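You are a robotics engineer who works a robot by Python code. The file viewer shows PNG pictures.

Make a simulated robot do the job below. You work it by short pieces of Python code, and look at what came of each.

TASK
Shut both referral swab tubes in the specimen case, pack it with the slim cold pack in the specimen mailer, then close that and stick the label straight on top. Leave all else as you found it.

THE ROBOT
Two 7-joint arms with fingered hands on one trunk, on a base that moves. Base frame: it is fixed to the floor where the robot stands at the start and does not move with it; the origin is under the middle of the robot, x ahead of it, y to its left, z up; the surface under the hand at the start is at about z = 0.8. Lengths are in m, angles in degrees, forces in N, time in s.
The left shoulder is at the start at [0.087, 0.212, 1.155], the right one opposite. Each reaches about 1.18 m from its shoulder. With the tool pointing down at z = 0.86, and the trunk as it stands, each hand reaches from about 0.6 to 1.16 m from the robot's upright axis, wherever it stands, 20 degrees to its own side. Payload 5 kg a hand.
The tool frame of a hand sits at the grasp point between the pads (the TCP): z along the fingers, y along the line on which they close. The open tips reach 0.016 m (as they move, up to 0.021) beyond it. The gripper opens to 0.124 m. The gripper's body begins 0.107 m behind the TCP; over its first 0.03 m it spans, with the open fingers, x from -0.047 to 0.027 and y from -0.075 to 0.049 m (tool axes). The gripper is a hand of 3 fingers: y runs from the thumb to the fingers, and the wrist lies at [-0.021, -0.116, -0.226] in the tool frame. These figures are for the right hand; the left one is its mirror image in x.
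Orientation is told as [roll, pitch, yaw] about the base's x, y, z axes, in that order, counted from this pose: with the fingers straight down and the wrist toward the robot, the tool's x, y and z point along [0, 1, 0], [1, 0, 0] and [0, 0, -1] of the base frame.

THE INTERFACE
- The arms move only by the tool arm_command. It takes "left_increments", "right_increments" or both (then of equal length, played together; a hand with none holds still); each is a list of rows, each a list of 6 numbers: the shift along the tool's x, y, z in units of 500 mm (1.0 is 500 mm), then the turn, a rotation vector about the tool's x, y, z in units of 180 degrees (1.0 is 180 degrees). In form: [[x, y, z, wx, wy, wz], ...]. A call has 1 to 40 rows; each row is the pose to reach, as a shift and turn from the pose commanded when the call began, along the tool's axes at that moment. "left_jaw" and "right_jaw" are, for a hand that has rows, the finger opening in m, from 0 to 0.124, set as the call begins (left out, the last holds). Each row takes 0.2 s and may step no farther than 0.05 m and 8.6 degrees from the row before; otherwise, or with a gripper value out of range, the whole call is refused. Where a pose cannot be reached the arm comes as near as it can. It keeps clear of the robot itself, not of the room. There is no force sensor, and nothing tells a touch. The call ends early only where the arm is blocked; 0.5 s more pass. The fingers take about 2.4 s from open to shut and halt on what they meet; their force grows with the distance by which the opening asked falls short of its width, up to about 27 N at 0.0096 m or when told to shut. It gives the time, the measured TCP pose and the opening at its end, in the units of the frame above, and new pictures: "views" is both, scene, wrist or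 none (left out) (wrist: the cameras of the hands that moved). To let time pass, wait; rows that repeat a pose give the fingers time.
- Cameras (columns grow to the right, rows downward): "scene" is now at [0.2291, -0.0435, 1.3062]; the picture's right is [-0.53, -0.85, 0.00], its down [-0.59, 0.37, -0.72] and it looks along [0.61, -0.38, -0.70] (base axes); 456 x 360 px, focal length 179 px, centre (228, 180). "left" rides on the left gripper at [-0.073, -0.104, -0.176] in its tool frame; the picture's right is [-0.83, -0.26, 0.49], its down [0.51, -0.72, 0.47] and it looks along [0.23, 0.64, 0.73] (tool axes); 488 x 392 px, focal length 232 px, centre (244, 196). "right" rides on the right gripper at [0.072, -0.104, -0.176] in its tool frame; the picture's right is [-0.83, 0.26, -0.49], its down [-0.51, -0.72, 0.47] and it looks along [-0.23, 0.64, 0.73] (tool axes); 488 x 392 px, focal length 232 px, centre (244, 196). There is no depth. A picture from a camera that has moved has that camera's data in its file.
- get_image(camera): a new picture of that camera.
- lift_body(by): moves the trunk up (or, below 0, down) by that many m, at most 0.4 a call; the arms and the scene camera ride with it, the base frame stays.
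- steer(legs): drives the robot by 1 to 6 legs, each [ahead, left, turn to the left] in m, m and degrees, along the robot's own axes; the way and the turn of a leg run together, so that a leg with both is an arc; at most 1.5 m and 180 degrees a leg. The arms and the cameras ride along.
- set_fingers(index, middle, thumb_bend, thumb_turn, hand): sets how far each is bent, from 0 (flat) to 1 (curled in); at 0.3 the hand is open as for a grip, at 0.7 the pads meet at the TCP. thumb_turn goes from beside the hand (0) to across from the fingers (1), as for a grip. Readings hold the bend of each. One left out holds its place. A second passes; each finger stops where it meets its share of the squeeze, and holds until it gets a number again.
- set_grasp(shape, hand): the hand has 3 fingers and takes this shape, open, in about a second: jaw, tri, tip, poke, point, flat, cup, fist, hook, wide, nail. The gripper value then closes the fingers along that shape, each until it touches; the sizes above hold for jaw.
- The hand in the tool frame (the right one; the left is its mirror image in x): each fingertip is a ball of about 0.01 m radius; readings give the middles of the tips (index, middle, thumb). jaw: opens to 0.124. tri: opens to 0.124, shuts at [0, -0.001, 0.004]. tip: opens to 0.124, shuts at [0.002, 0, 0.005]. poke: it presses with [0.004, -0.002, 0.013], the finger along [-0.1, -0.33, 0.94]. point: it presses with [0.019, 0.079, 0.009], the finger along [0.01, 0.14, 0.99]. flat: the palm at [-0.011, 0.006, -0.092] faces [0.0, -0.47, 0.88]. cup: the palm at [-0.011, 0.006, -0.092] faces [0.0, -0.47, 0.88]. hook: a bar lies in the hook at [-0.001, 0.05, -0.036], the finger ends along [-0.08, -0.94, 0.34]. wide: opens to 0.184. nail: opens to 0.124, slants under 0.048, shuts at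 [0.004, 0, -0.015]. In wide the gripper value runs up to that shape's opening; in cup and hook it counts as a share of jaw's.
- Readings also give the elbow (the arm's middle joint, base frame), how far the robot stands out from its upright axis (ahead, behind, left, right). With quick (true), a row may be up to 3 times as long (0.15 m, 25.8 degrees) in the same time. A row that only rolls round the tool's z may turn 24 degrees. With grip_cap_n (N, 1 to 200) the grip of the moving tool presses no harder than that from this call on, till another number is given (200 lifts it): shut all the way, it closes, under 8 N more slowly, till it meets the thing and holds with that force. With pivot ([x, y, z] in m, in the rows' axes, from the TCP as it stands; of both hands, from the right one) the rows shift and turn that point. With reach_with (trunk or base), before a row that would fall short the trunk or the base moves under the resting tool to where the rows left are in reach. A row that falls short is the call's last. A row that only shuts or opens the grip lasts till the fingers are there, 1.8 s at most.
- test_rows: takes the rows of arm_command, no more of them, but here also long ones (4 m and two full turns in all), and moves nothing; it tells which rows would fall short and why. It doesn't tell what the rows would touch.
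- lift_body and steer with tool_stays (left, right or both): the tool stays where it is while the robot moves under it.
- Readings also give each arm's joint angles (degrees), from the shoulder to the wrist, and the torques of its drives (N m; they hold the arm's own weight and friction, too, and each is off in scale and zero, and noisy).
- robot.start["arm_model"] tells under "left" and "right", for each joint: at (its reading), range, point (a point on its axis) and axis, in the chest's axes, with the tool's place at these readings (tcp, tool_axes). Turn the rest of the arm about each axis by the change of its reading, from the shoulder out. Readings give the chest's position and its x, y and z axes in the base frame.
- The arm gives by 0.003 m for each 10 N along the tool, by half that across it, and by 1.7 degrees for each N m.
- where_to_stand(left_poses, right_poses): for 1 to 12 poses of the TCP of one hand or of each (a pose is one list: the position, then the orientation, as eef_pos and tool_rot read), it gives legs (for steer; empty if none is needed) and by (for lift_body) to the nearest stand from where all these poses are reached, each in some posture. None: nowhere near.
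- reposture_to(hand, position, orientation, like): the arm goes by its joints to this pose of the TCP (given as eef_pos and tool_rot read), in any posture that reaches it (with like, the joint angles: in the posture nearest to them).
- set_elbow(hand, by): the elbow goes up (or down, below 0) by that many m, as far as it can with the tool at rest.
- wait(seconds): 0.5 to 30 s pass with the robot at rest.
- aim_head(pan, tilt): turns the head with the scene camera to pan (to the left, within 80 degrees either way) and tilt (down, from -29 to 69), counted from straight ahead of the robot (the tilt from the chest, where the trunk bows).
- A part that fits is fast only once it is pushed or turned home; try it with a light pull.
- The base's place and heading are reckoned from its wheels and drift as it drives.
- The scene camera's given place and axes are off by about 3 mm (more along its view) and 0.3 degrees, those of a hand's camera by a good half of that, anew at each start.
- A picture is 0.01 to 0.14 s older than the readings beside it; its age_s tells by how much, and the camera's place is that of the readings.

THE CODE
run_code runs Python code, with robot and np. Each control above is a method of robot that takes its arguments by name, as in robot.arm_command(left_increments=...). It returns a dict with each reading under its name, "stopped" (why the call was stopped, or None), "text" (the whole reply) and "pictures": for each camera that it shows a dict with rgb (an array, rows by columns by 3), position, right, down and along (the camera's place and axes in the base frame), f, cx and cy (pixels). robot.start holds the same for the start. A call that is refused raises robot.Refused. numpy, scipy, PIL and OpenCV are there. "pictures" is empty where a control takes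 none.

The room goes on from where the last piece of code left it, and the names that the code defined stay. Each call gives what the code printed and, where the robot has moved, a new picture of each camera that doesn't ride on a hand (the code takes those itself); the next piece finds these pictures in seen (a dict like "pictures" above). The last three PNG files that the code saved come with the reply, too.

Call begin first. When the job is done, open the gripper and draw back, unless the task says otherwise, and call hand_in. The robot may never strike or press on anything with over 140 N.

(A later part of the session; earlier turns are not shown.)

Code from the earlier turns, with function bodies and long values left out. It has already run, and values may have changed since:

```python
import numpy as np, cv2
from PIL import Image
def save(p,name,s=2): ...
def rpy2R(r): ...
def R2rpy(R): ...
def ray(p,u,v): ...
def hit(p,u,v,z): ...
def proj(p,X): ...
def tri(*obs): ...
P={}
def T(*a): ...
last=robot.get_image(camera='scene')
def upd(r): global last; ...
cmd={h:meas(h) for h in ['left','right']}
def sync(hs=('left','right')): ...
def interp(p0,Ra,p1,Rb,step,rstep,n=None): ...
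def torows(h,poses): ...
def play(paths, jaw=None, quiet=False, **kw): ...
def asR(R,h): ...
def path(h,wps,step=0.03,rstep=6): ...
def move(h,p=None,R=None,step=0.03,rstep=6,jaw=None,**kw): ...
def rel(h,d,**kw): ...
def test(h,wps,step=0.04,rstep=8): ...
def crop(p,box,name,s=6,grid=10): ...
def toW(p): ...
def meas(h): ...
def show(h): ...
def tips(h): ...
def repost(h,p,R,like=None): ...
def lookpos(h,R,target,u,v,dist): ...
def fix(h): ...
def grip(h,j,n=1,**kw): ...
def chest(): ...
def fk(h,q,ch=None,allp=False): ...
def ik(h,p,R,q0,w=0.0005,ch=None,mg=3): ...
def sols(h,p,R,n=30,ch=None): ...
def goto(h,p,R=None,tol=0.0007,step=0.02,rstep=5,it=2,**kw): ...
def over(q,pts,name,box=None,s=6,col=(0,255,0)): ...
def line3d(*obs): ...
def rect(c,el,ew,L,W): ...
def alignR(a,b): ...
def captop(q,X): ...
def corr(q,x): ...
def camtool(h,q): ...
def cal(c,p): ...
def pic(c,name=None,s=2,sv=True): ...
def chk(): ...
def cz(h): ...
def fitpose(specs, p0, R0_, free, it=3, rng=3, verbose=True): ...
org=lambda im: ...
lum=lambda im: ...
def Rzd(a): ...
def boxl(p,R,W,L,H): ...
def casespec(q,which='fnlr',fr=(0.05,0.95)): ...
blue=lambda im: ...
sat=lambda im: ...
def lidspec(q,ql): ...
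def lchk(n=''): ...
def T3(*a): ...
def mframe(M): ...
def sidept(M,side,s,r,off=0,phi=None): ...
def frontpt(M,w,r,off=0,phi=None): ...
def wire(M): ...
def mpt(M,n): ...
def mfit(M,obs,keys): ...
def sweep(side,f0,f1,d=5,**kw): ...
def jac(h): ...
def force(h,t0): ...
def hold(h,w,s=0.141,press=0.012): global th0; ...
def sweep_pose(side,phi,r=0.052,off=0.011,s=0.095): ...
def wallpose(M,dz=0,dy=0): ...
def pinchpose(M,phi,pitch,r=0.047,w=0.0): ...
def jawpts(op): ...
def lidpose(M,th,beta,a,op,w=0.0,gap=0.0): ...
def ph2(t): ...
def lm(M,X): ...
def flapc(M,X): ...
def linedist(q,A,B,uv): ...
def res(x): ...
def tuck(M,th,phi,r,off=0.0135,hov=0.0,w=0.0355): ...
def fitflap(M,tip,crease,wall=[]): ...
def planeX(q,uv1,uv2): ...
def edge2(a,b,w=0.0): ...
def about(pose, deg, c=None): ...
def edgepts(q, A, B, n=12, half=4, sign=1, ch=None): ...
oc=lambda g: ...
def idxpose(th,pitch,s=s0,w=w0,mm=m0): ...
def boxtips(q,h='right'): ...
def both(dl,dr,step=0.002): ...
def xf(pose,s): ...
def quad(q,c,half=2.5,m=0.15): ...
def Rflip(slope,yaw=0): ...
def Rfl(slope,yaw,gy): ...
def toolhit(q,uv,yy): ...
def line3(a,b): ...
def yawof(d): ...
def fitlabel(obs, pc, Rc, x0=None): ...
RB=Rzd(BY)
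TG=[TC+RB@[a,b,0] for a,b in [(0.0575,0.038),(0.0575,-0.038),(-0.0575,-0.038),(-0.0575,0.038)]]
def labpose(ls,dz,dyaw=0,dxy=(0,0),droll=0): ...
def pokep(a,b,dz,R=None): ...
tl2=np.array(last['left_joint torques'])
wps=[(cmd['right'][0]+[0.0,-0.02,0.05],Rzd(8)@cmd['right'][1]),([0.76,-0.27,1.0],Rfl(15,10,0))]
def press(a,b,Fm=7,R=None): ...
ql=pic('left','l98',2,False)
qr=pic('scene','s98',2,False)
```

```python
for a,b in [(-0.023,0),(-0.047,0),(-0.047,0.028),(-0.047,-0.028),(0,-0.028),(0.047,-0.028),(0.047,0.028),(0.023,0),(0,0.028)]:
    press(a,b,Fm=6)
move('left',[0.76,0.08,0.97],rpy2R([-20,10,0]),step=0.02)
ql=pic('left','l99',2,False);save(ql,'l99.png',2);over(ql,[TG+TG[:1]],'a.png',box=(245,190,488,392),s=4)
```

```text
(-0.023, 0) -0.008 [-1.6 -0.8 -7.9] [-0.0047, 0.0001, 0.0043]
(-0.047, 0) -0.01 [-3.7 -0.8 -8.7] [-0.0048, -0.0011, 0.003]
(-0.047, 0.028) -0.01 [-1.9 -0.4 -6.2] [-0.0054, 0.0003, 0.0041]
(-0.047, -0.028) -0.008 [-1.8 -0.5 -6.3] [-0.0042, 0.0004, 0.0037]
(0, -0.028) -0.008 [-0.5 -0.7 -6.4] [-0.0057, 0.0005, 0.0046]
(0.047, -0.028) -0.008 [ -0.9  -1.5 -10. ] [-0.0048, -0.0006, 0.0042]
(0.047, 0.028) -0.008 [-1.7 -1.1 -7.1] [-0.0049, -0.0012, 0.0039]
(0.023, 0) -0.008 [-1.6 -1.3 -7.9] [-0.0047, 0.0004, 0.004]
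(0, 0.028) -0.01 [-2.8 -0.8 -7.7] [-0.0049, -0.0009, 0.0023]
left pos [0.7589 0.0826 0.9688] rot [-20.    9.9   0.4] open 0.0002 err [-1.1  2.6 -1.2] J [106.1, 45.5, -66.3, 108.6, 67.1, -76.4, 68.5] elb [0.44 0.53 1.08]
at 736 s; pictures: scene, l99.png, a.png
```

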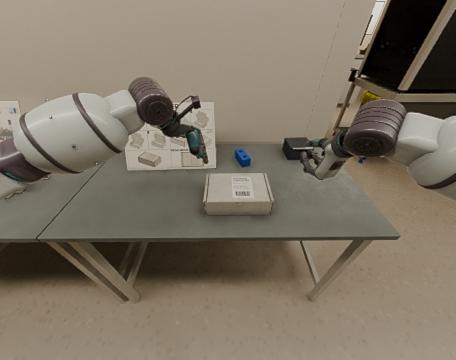

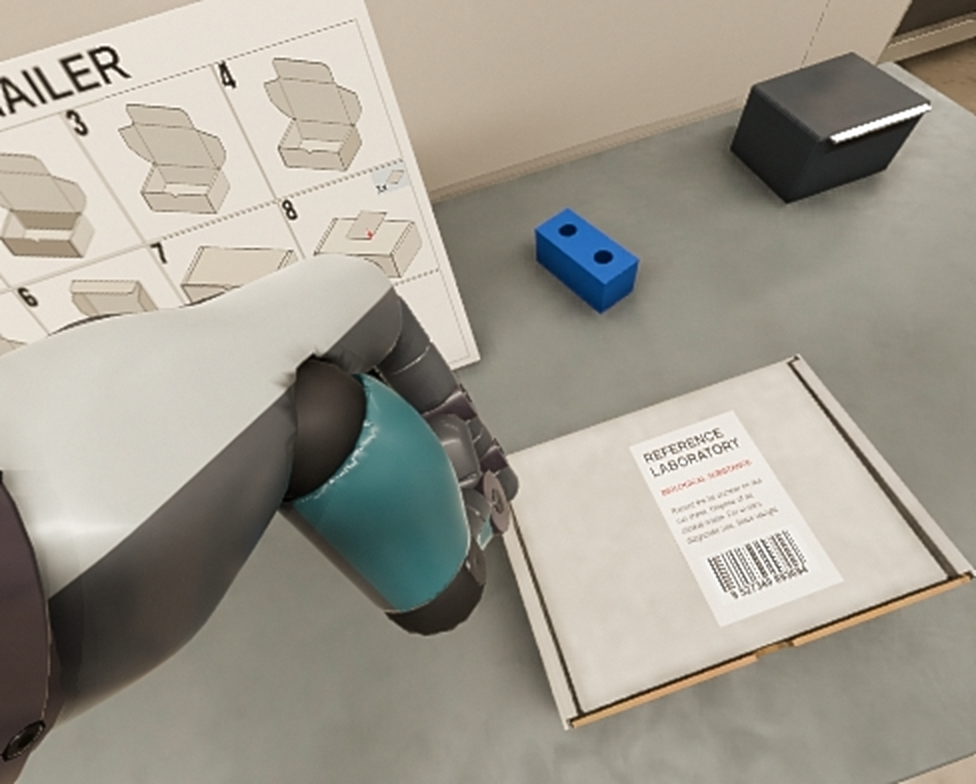

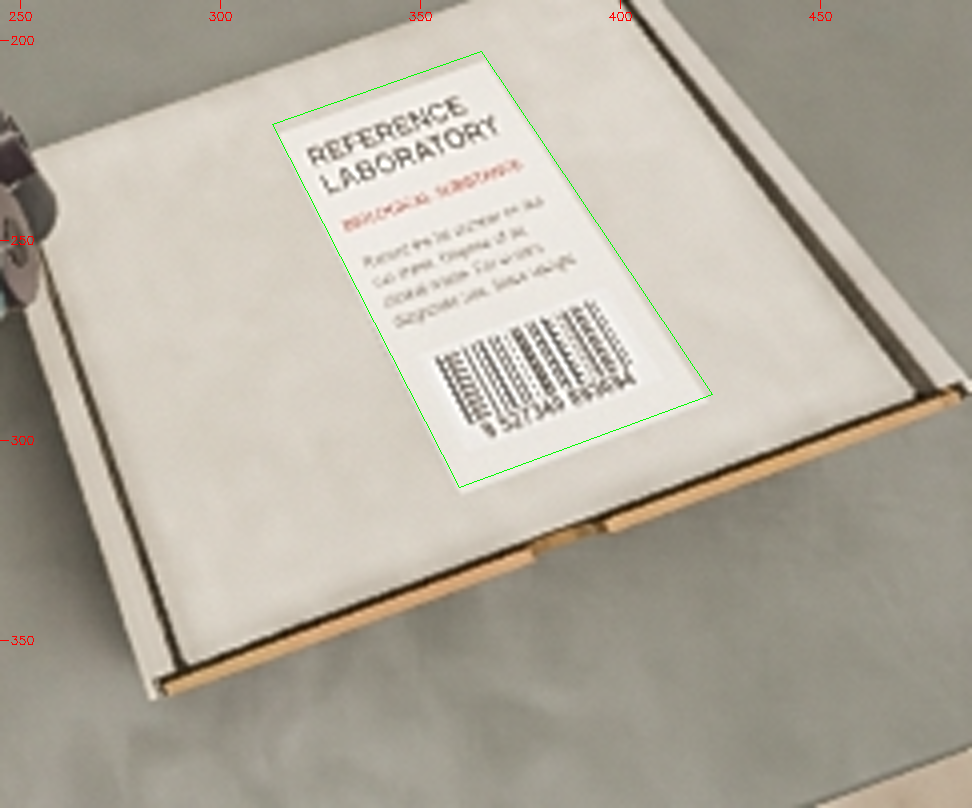

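```python
def measure(q,z=0.875):
    # rectified top view, 0.25 mm per px
    s=0.00025;xs=0.83-np.arange(800)*s;ys=0.10-np.arange(1100)*s
    X,Y=np.meshgrid(xs,ys,indexing='ij');uv=proj(q,np.c_[X.ravel(),Y.ravel(),np.full(X.size,z)]).reshape(800,1100,2).astype(np.float32)-0.5
    im=cv2.remap(q['rgb'].astype(np.uint8),uv[...,0],uv[...,1],cv2.INTER_CUBIC);g=cv2.GaussianBlur(im.astype(float)[...,2],(0,0),3)
    ix=lambda x:int(round((0.83-x)/s));iy=lambda y:int(round((0.10-y)/s))
    def vline(y,x0,x1,f,hw=0.006):
        r=np.arange(ix(x0),ix(x1),8);c=[iy(y+hw)+np.argmax(f(g[i,iy(y+hw):iy(y-hw)])) for i in r];k=np.polyfit(xs[r],0.10-np.array(c)*s,1);return np.degrees(np.arctan(k[0])),np.polyval(k,0.73)
    def hline(x,y0,y1,f,hw=0.006):
        c=np.arange(iy(y0),iy(y1),8);r=[ix(x+hw)+np.argmax(f(g[ix(x+hw):ix(x-hw),j])) for j in c];k=np.polyfit(ys[c],0.83-np.array(r)*s,1);return -np.degrees(np.arctan(k[0])),np.polyval(k,-0.05)
    up=lambda v:np.gradient(v);dn=lambda v:-np.gradient(v);dark=lambda v:-v
    out={'labL':vline(-0.014,0.78,0.68,up,0.004),'labR':vline(-0.09,0.78,0.68,dn,0.004),'labFar':hline(0.786,-0.02,-0.085,up,0.004),'labNear':hline(0.672,-0.02,-0.085,dn,0.004),
         'seamL':vline(0.074,0.765,0.665,dark),'seamR':vline(-0.143,0.795,0.665,dark),'back':hline(0.807,0.05,-0.13,up)}
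    print({k:(round(v[0],2),round(v[1],4)) for k,v in out.items()});return im,out
im,o1=measure(P['l99']);Image.fromarray(im).save('a.png')
fix('left');RLp=rpy2R([-12,8,0])
move('left',*pokep(0.01,0,0.02),step=0.02,quiet=True)
move('left',*pokep(0.01,0,0.003),step=0.005,quiet=True);t0=np.array(last['left_joint torques'])
for dz in (-0.001,-0.003,-0.0045,-0.006):
    move('left',*pokep(0.01,0,dz),step=0.002,quiet=True);F=force('left',t0)
    if F[2]<-2.5: break
print(dz,F)
move('left',*pokep(0.017,0,dz),step=0.0015,quiet=True);print(force('left',t0))
move('left',*pokep(0.017,0,0.02),step=0.005,quiet=True)
move('left',[0.76,0.08,0.97],rpy2R([-20,10,0]),step=0.02)
ql=pic('left','l100',2,False);im,o2=measure(ql);Image.fromarray(im).save('b.png')
```

```text
{'labL': (np.float64(0.69), np.float64(-0.0143)), 'labR': (np.float64(0.11), np.float64(-0.09)), 'labFar': (np.float64(1.12), np.float64(0.7856)), 'labNear': (np.float64(1.09), np.float64(0.6715)), 'seamL': (np.float64(0.78), np.float64(0.0744)), 'seamR': (np.float64(-0.34), np.float64(-0.1438)), 'back': (np.float64(0.64), np.float64(0.8079))}
-0.006 [-0.8983 -0.3876 -4.1041]
[ 2.3916 -0.1478 -4.6618]
left pos [0.7585 0.0787 0.9701] rot [-20.    9.7  -0.1] open 0.0002 err [-1.5 -1.3  0.1] J [105.7, 45.1, -65.8, 108.4, 66.9, -76.6, 67.7] elb [0.44 0.53 1.08]
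{'labL': (np.float64(0.69), np.float64(-0.0157)), 'labR': (np.float64(0.21), np.float64(-0.0915)), 'labFar': (np.float64(1.32), np.float64(0.7859)), 'labNear': (np.float64(1.14), np.float64(0.6716)), 'seamL': (np.float64(1.83), np.float64(0.0737)), 'seamR': (np.float64(-0.24), np.float64(-0.1457)), 'back': (np.float64(0.8), np.float64(0.8083))}
at 746 s; pictures: scene, a.png, b.png
```

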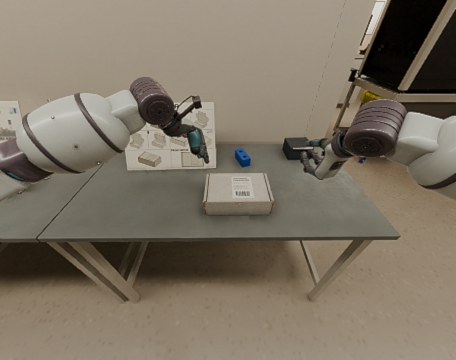

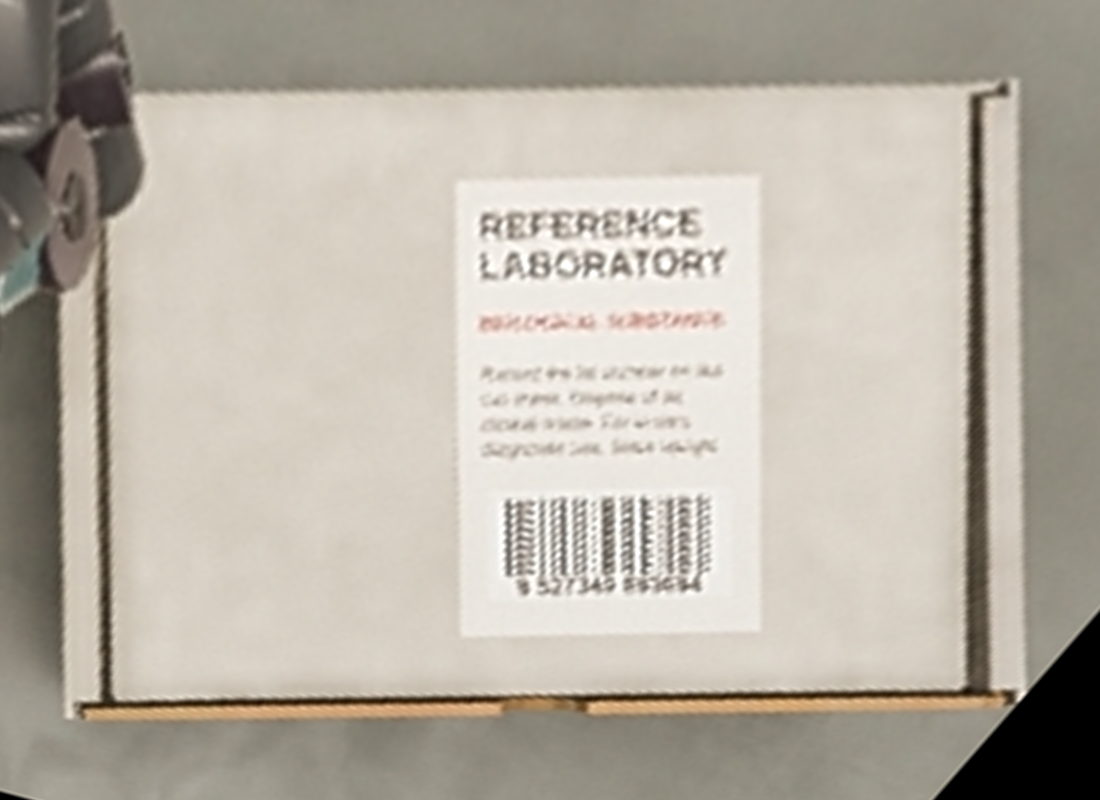

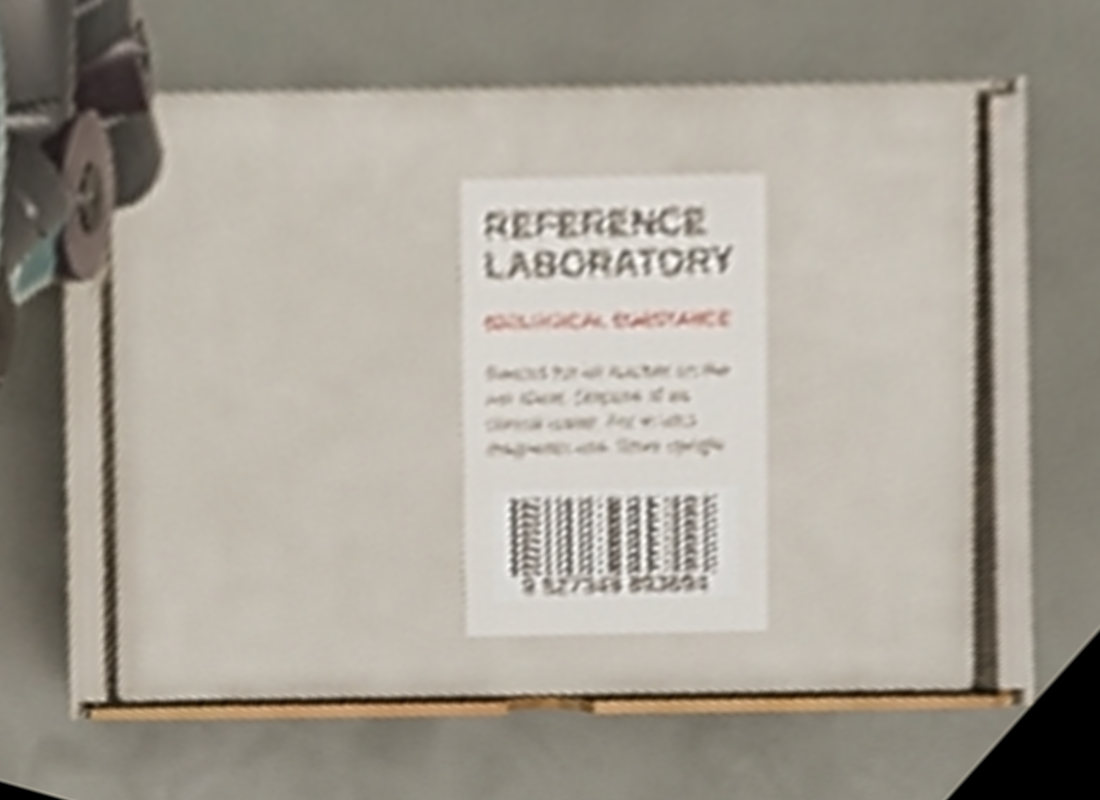

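```python
wl=[([0.70,0.25,1.06],rpy2R([-10,0,0]))];wr=[([0.72,-0.34,1.08],Rfl(15,10,0))]
print(test('left',wl)['text'][:30],test('right',wr)['text'][:30])
play({'left':path('left',wl,0.025,5),'right':path('right',wr,0.025,5)})
upd(robot.set_grasp(shape='jaw',hand='left'));upd(robot.set_grasp(shape='jaw',hand='right'))
play({'left':[cmd['left']]*3,'right':[cmd['right']]*3},jaw=0.124)
upd(robot.wait(seconds=6))
q=pic('scene','s101',2);crop(q,(190,130,320,230),'a.png',s=8)
q=pic('left','l101',2)
print([k for k in P if k.startswith('s')][:8])
```

```text
every row is in reach
left fingertips at the last pose, as now bent (base frame): [[0.744, 0.014, 1.056], [0.747, 0.043, 1.113], [0.74, 0.021, 1.11]]
every row is in reach
right fingertips at the last pose, as now bent (base frame): [[0.582, -0.555, 1.08], [0.584, -0.531, 1.077], [0.591, -0.546, 1.109]]
every row is in reach
left fin every row is in reach
right fi
left pos [0.6998 0.248  1.057 ] rot [-10.1   0.1   0.1] open 0.0002 err [-0.2 -2.  -3. ] J [111.0, 64.9, -61.7, 120.3, 70.3, -78.9, 57.0] elb [0.32 0.63 1.13]
right pos [ 0.7196 -0.3416  1.0821] rot [  -0.4   74.7 -170.4] open 0.0165 err [-0.4 -1.6  2.1] J [113.7, 75.9, -68.1, 126.7, 72.0, -73.5, -137.9] elb [ 0.24 -0.67  1.15]
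left pos [0.7002 0.2477 1.0569] rot [-10.1   0.2   0.2] open 0.1182 err [ 0.2 -2.3 -3.1] J [111.1, 64.8, -61.7, 120.3, 70.4, -79.0, 57.0] elb [0.32 0.63 1.14]
right pos [ 0.7201 -0.3416  1.0819] rot [  -0.4   74.7 -170.5] open 0.1123 err [ 0.1 -1.6  1.9] J [113.7, 75.9, -68.1, 126.7, 72.0, -73.5, -137.9] elb [ 0.24 -0.67  1.15]
['scene0', 's1', 'sh_tip', 'sh_nail', 'sh_jaw', 's2', 's3', 's4']
at 758 s; pictures: scene, s101.png, a.png, l101.png
```

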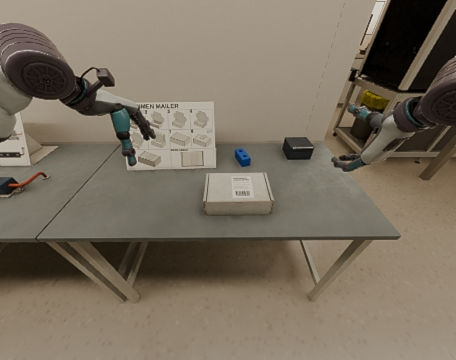

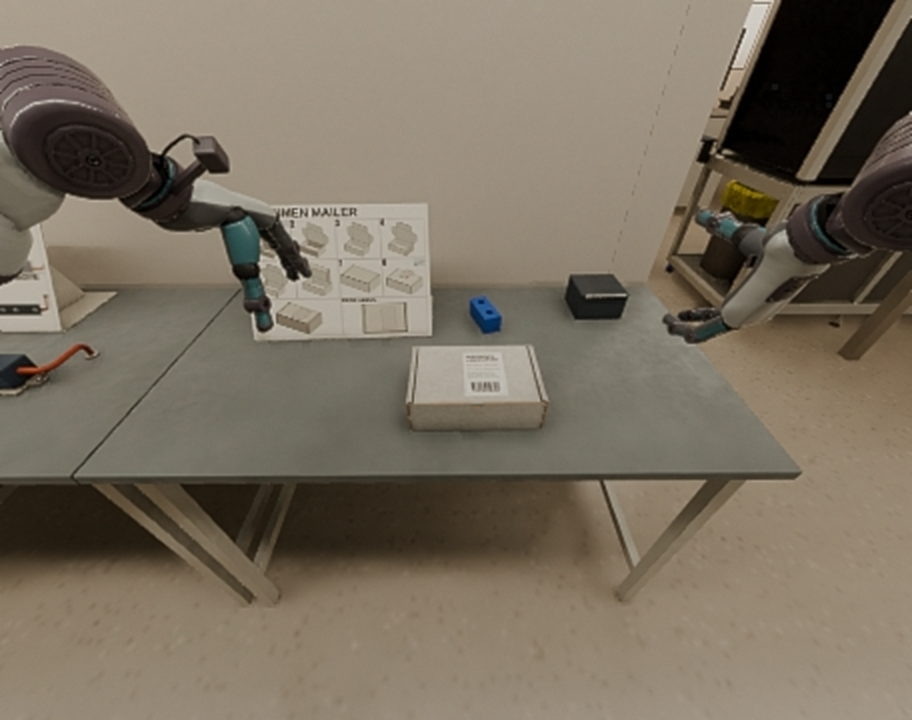

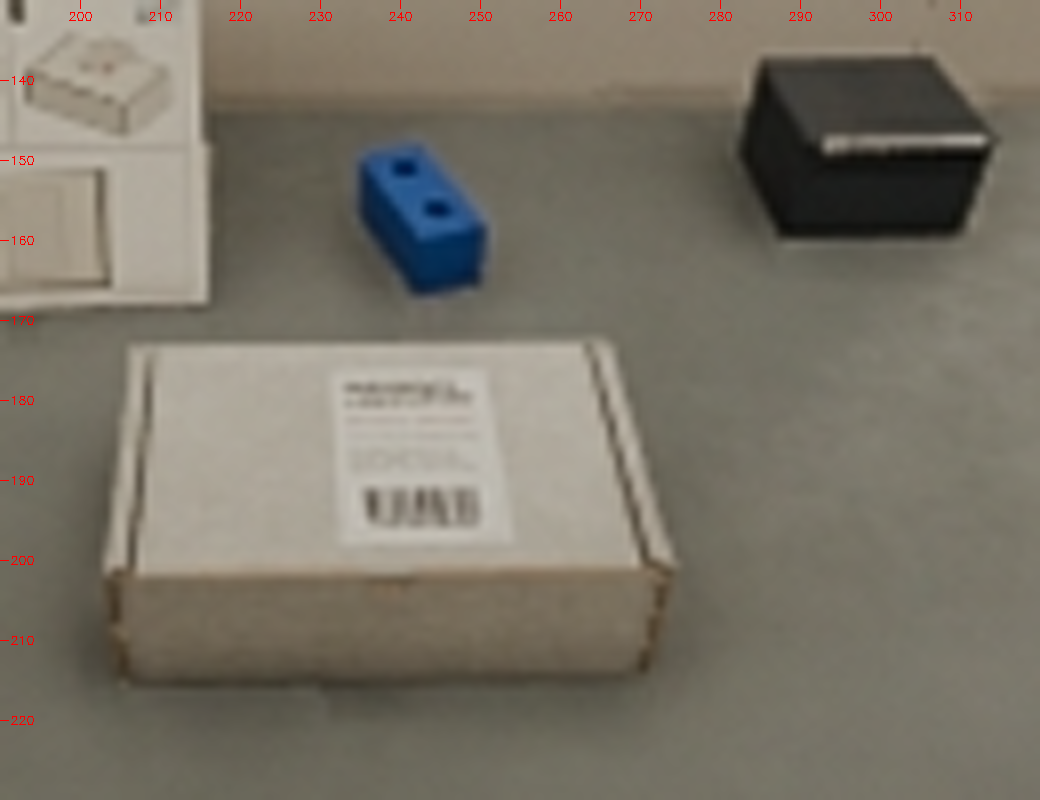

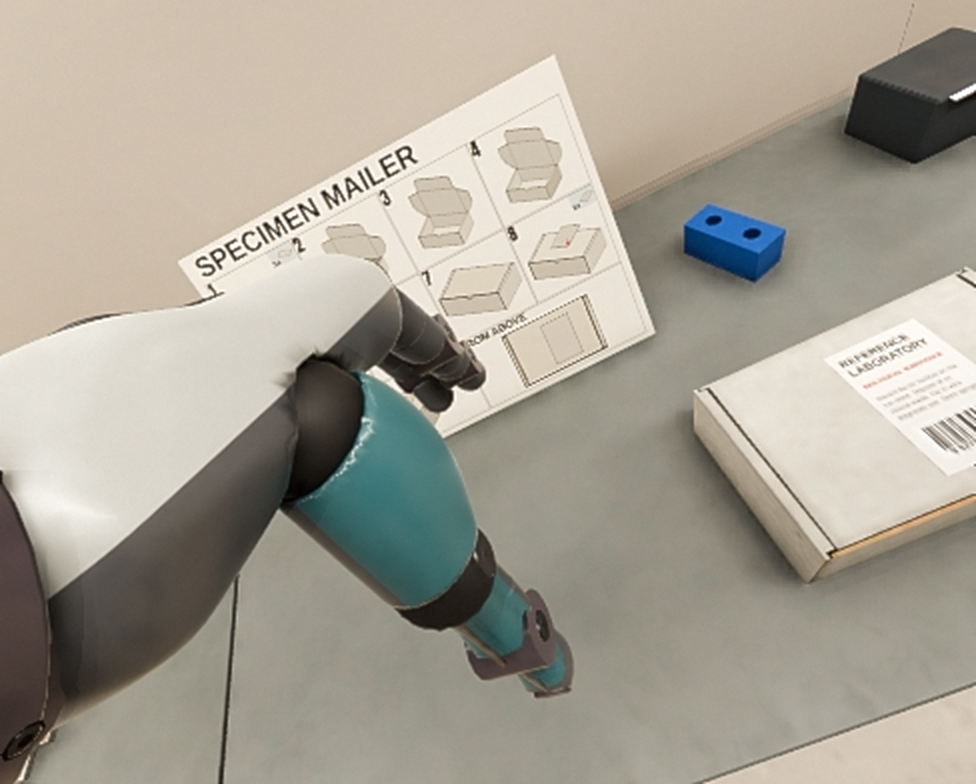

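```python
def topview(q,z=0.8):
    s=0.001;xs=1.2-np.arange(660)*s;ys=0.6-np.arange(1200)*s
    X,Y=np.meshgrid(xs,ys,indexing='ij');uv=proj(q,np.c_[X.ravel(),Y.ravel(),np.full(X.size,z)]).reshape(660,1200,2).astype(np.float32)-0.5
    return cv2.remap(q['rgb'].astype(np.uint8),uv[...,0],uv[...,1],cv2.INTER_CUBIC)
Image.fromarray(np.vstack([topview(P['s1']),topview(P['s101'])])).save('a.png')
```

```text
at 758 s; pictures: a.png
```

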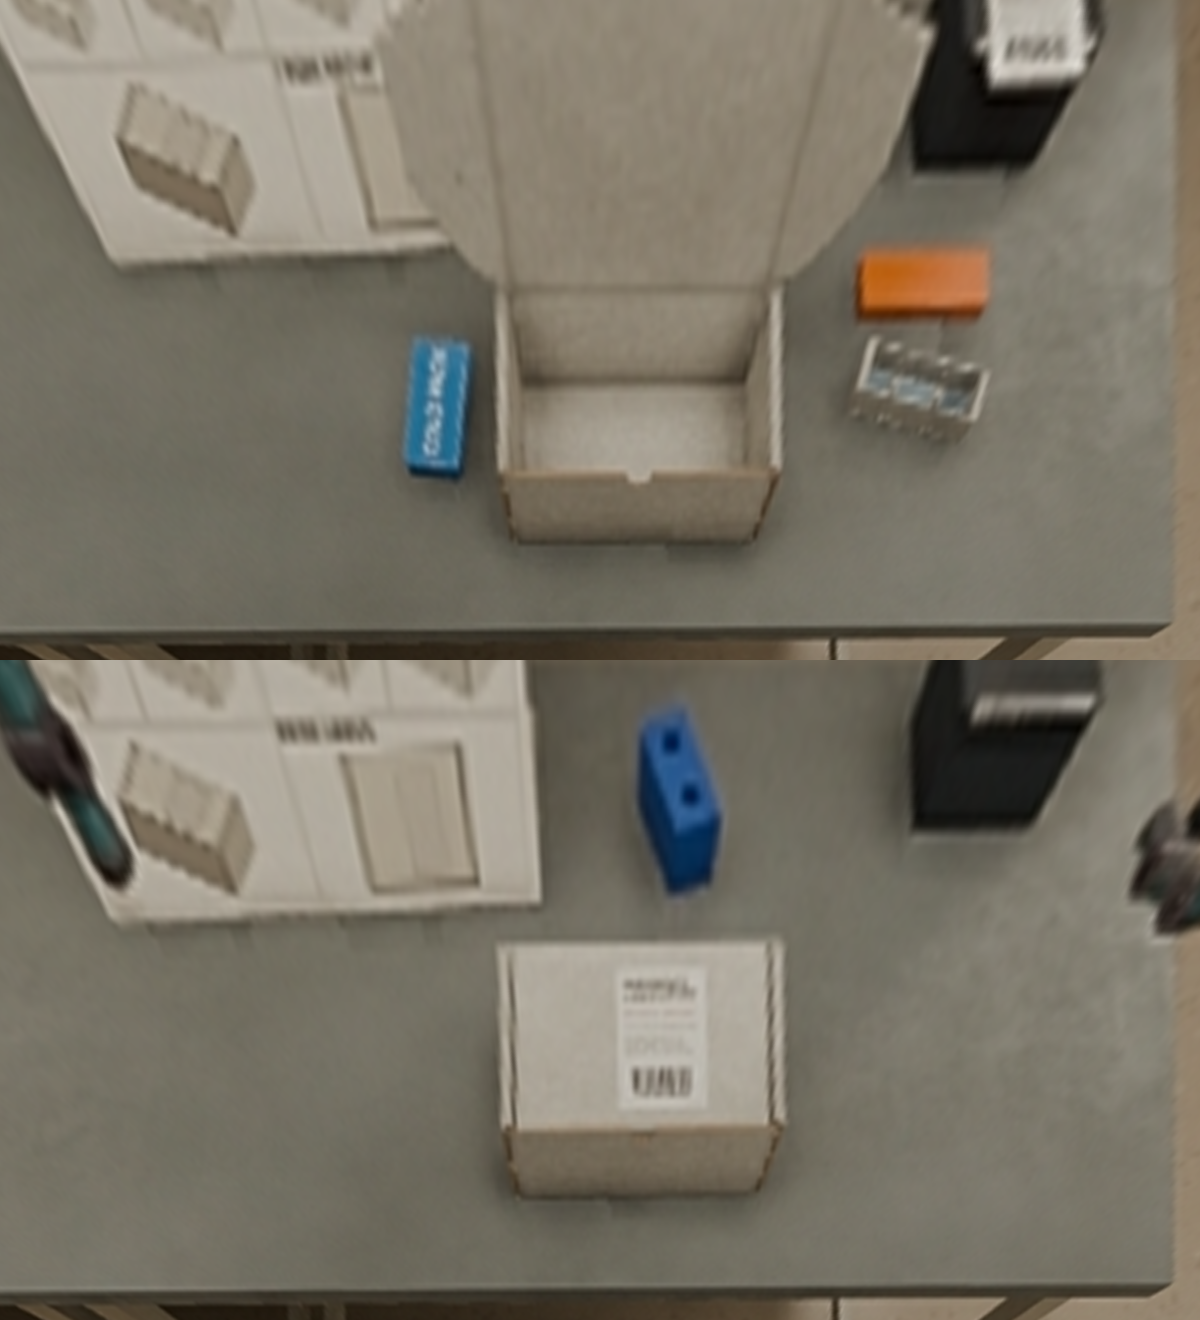

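Request:
hand_in()

```text
Handed in.
```

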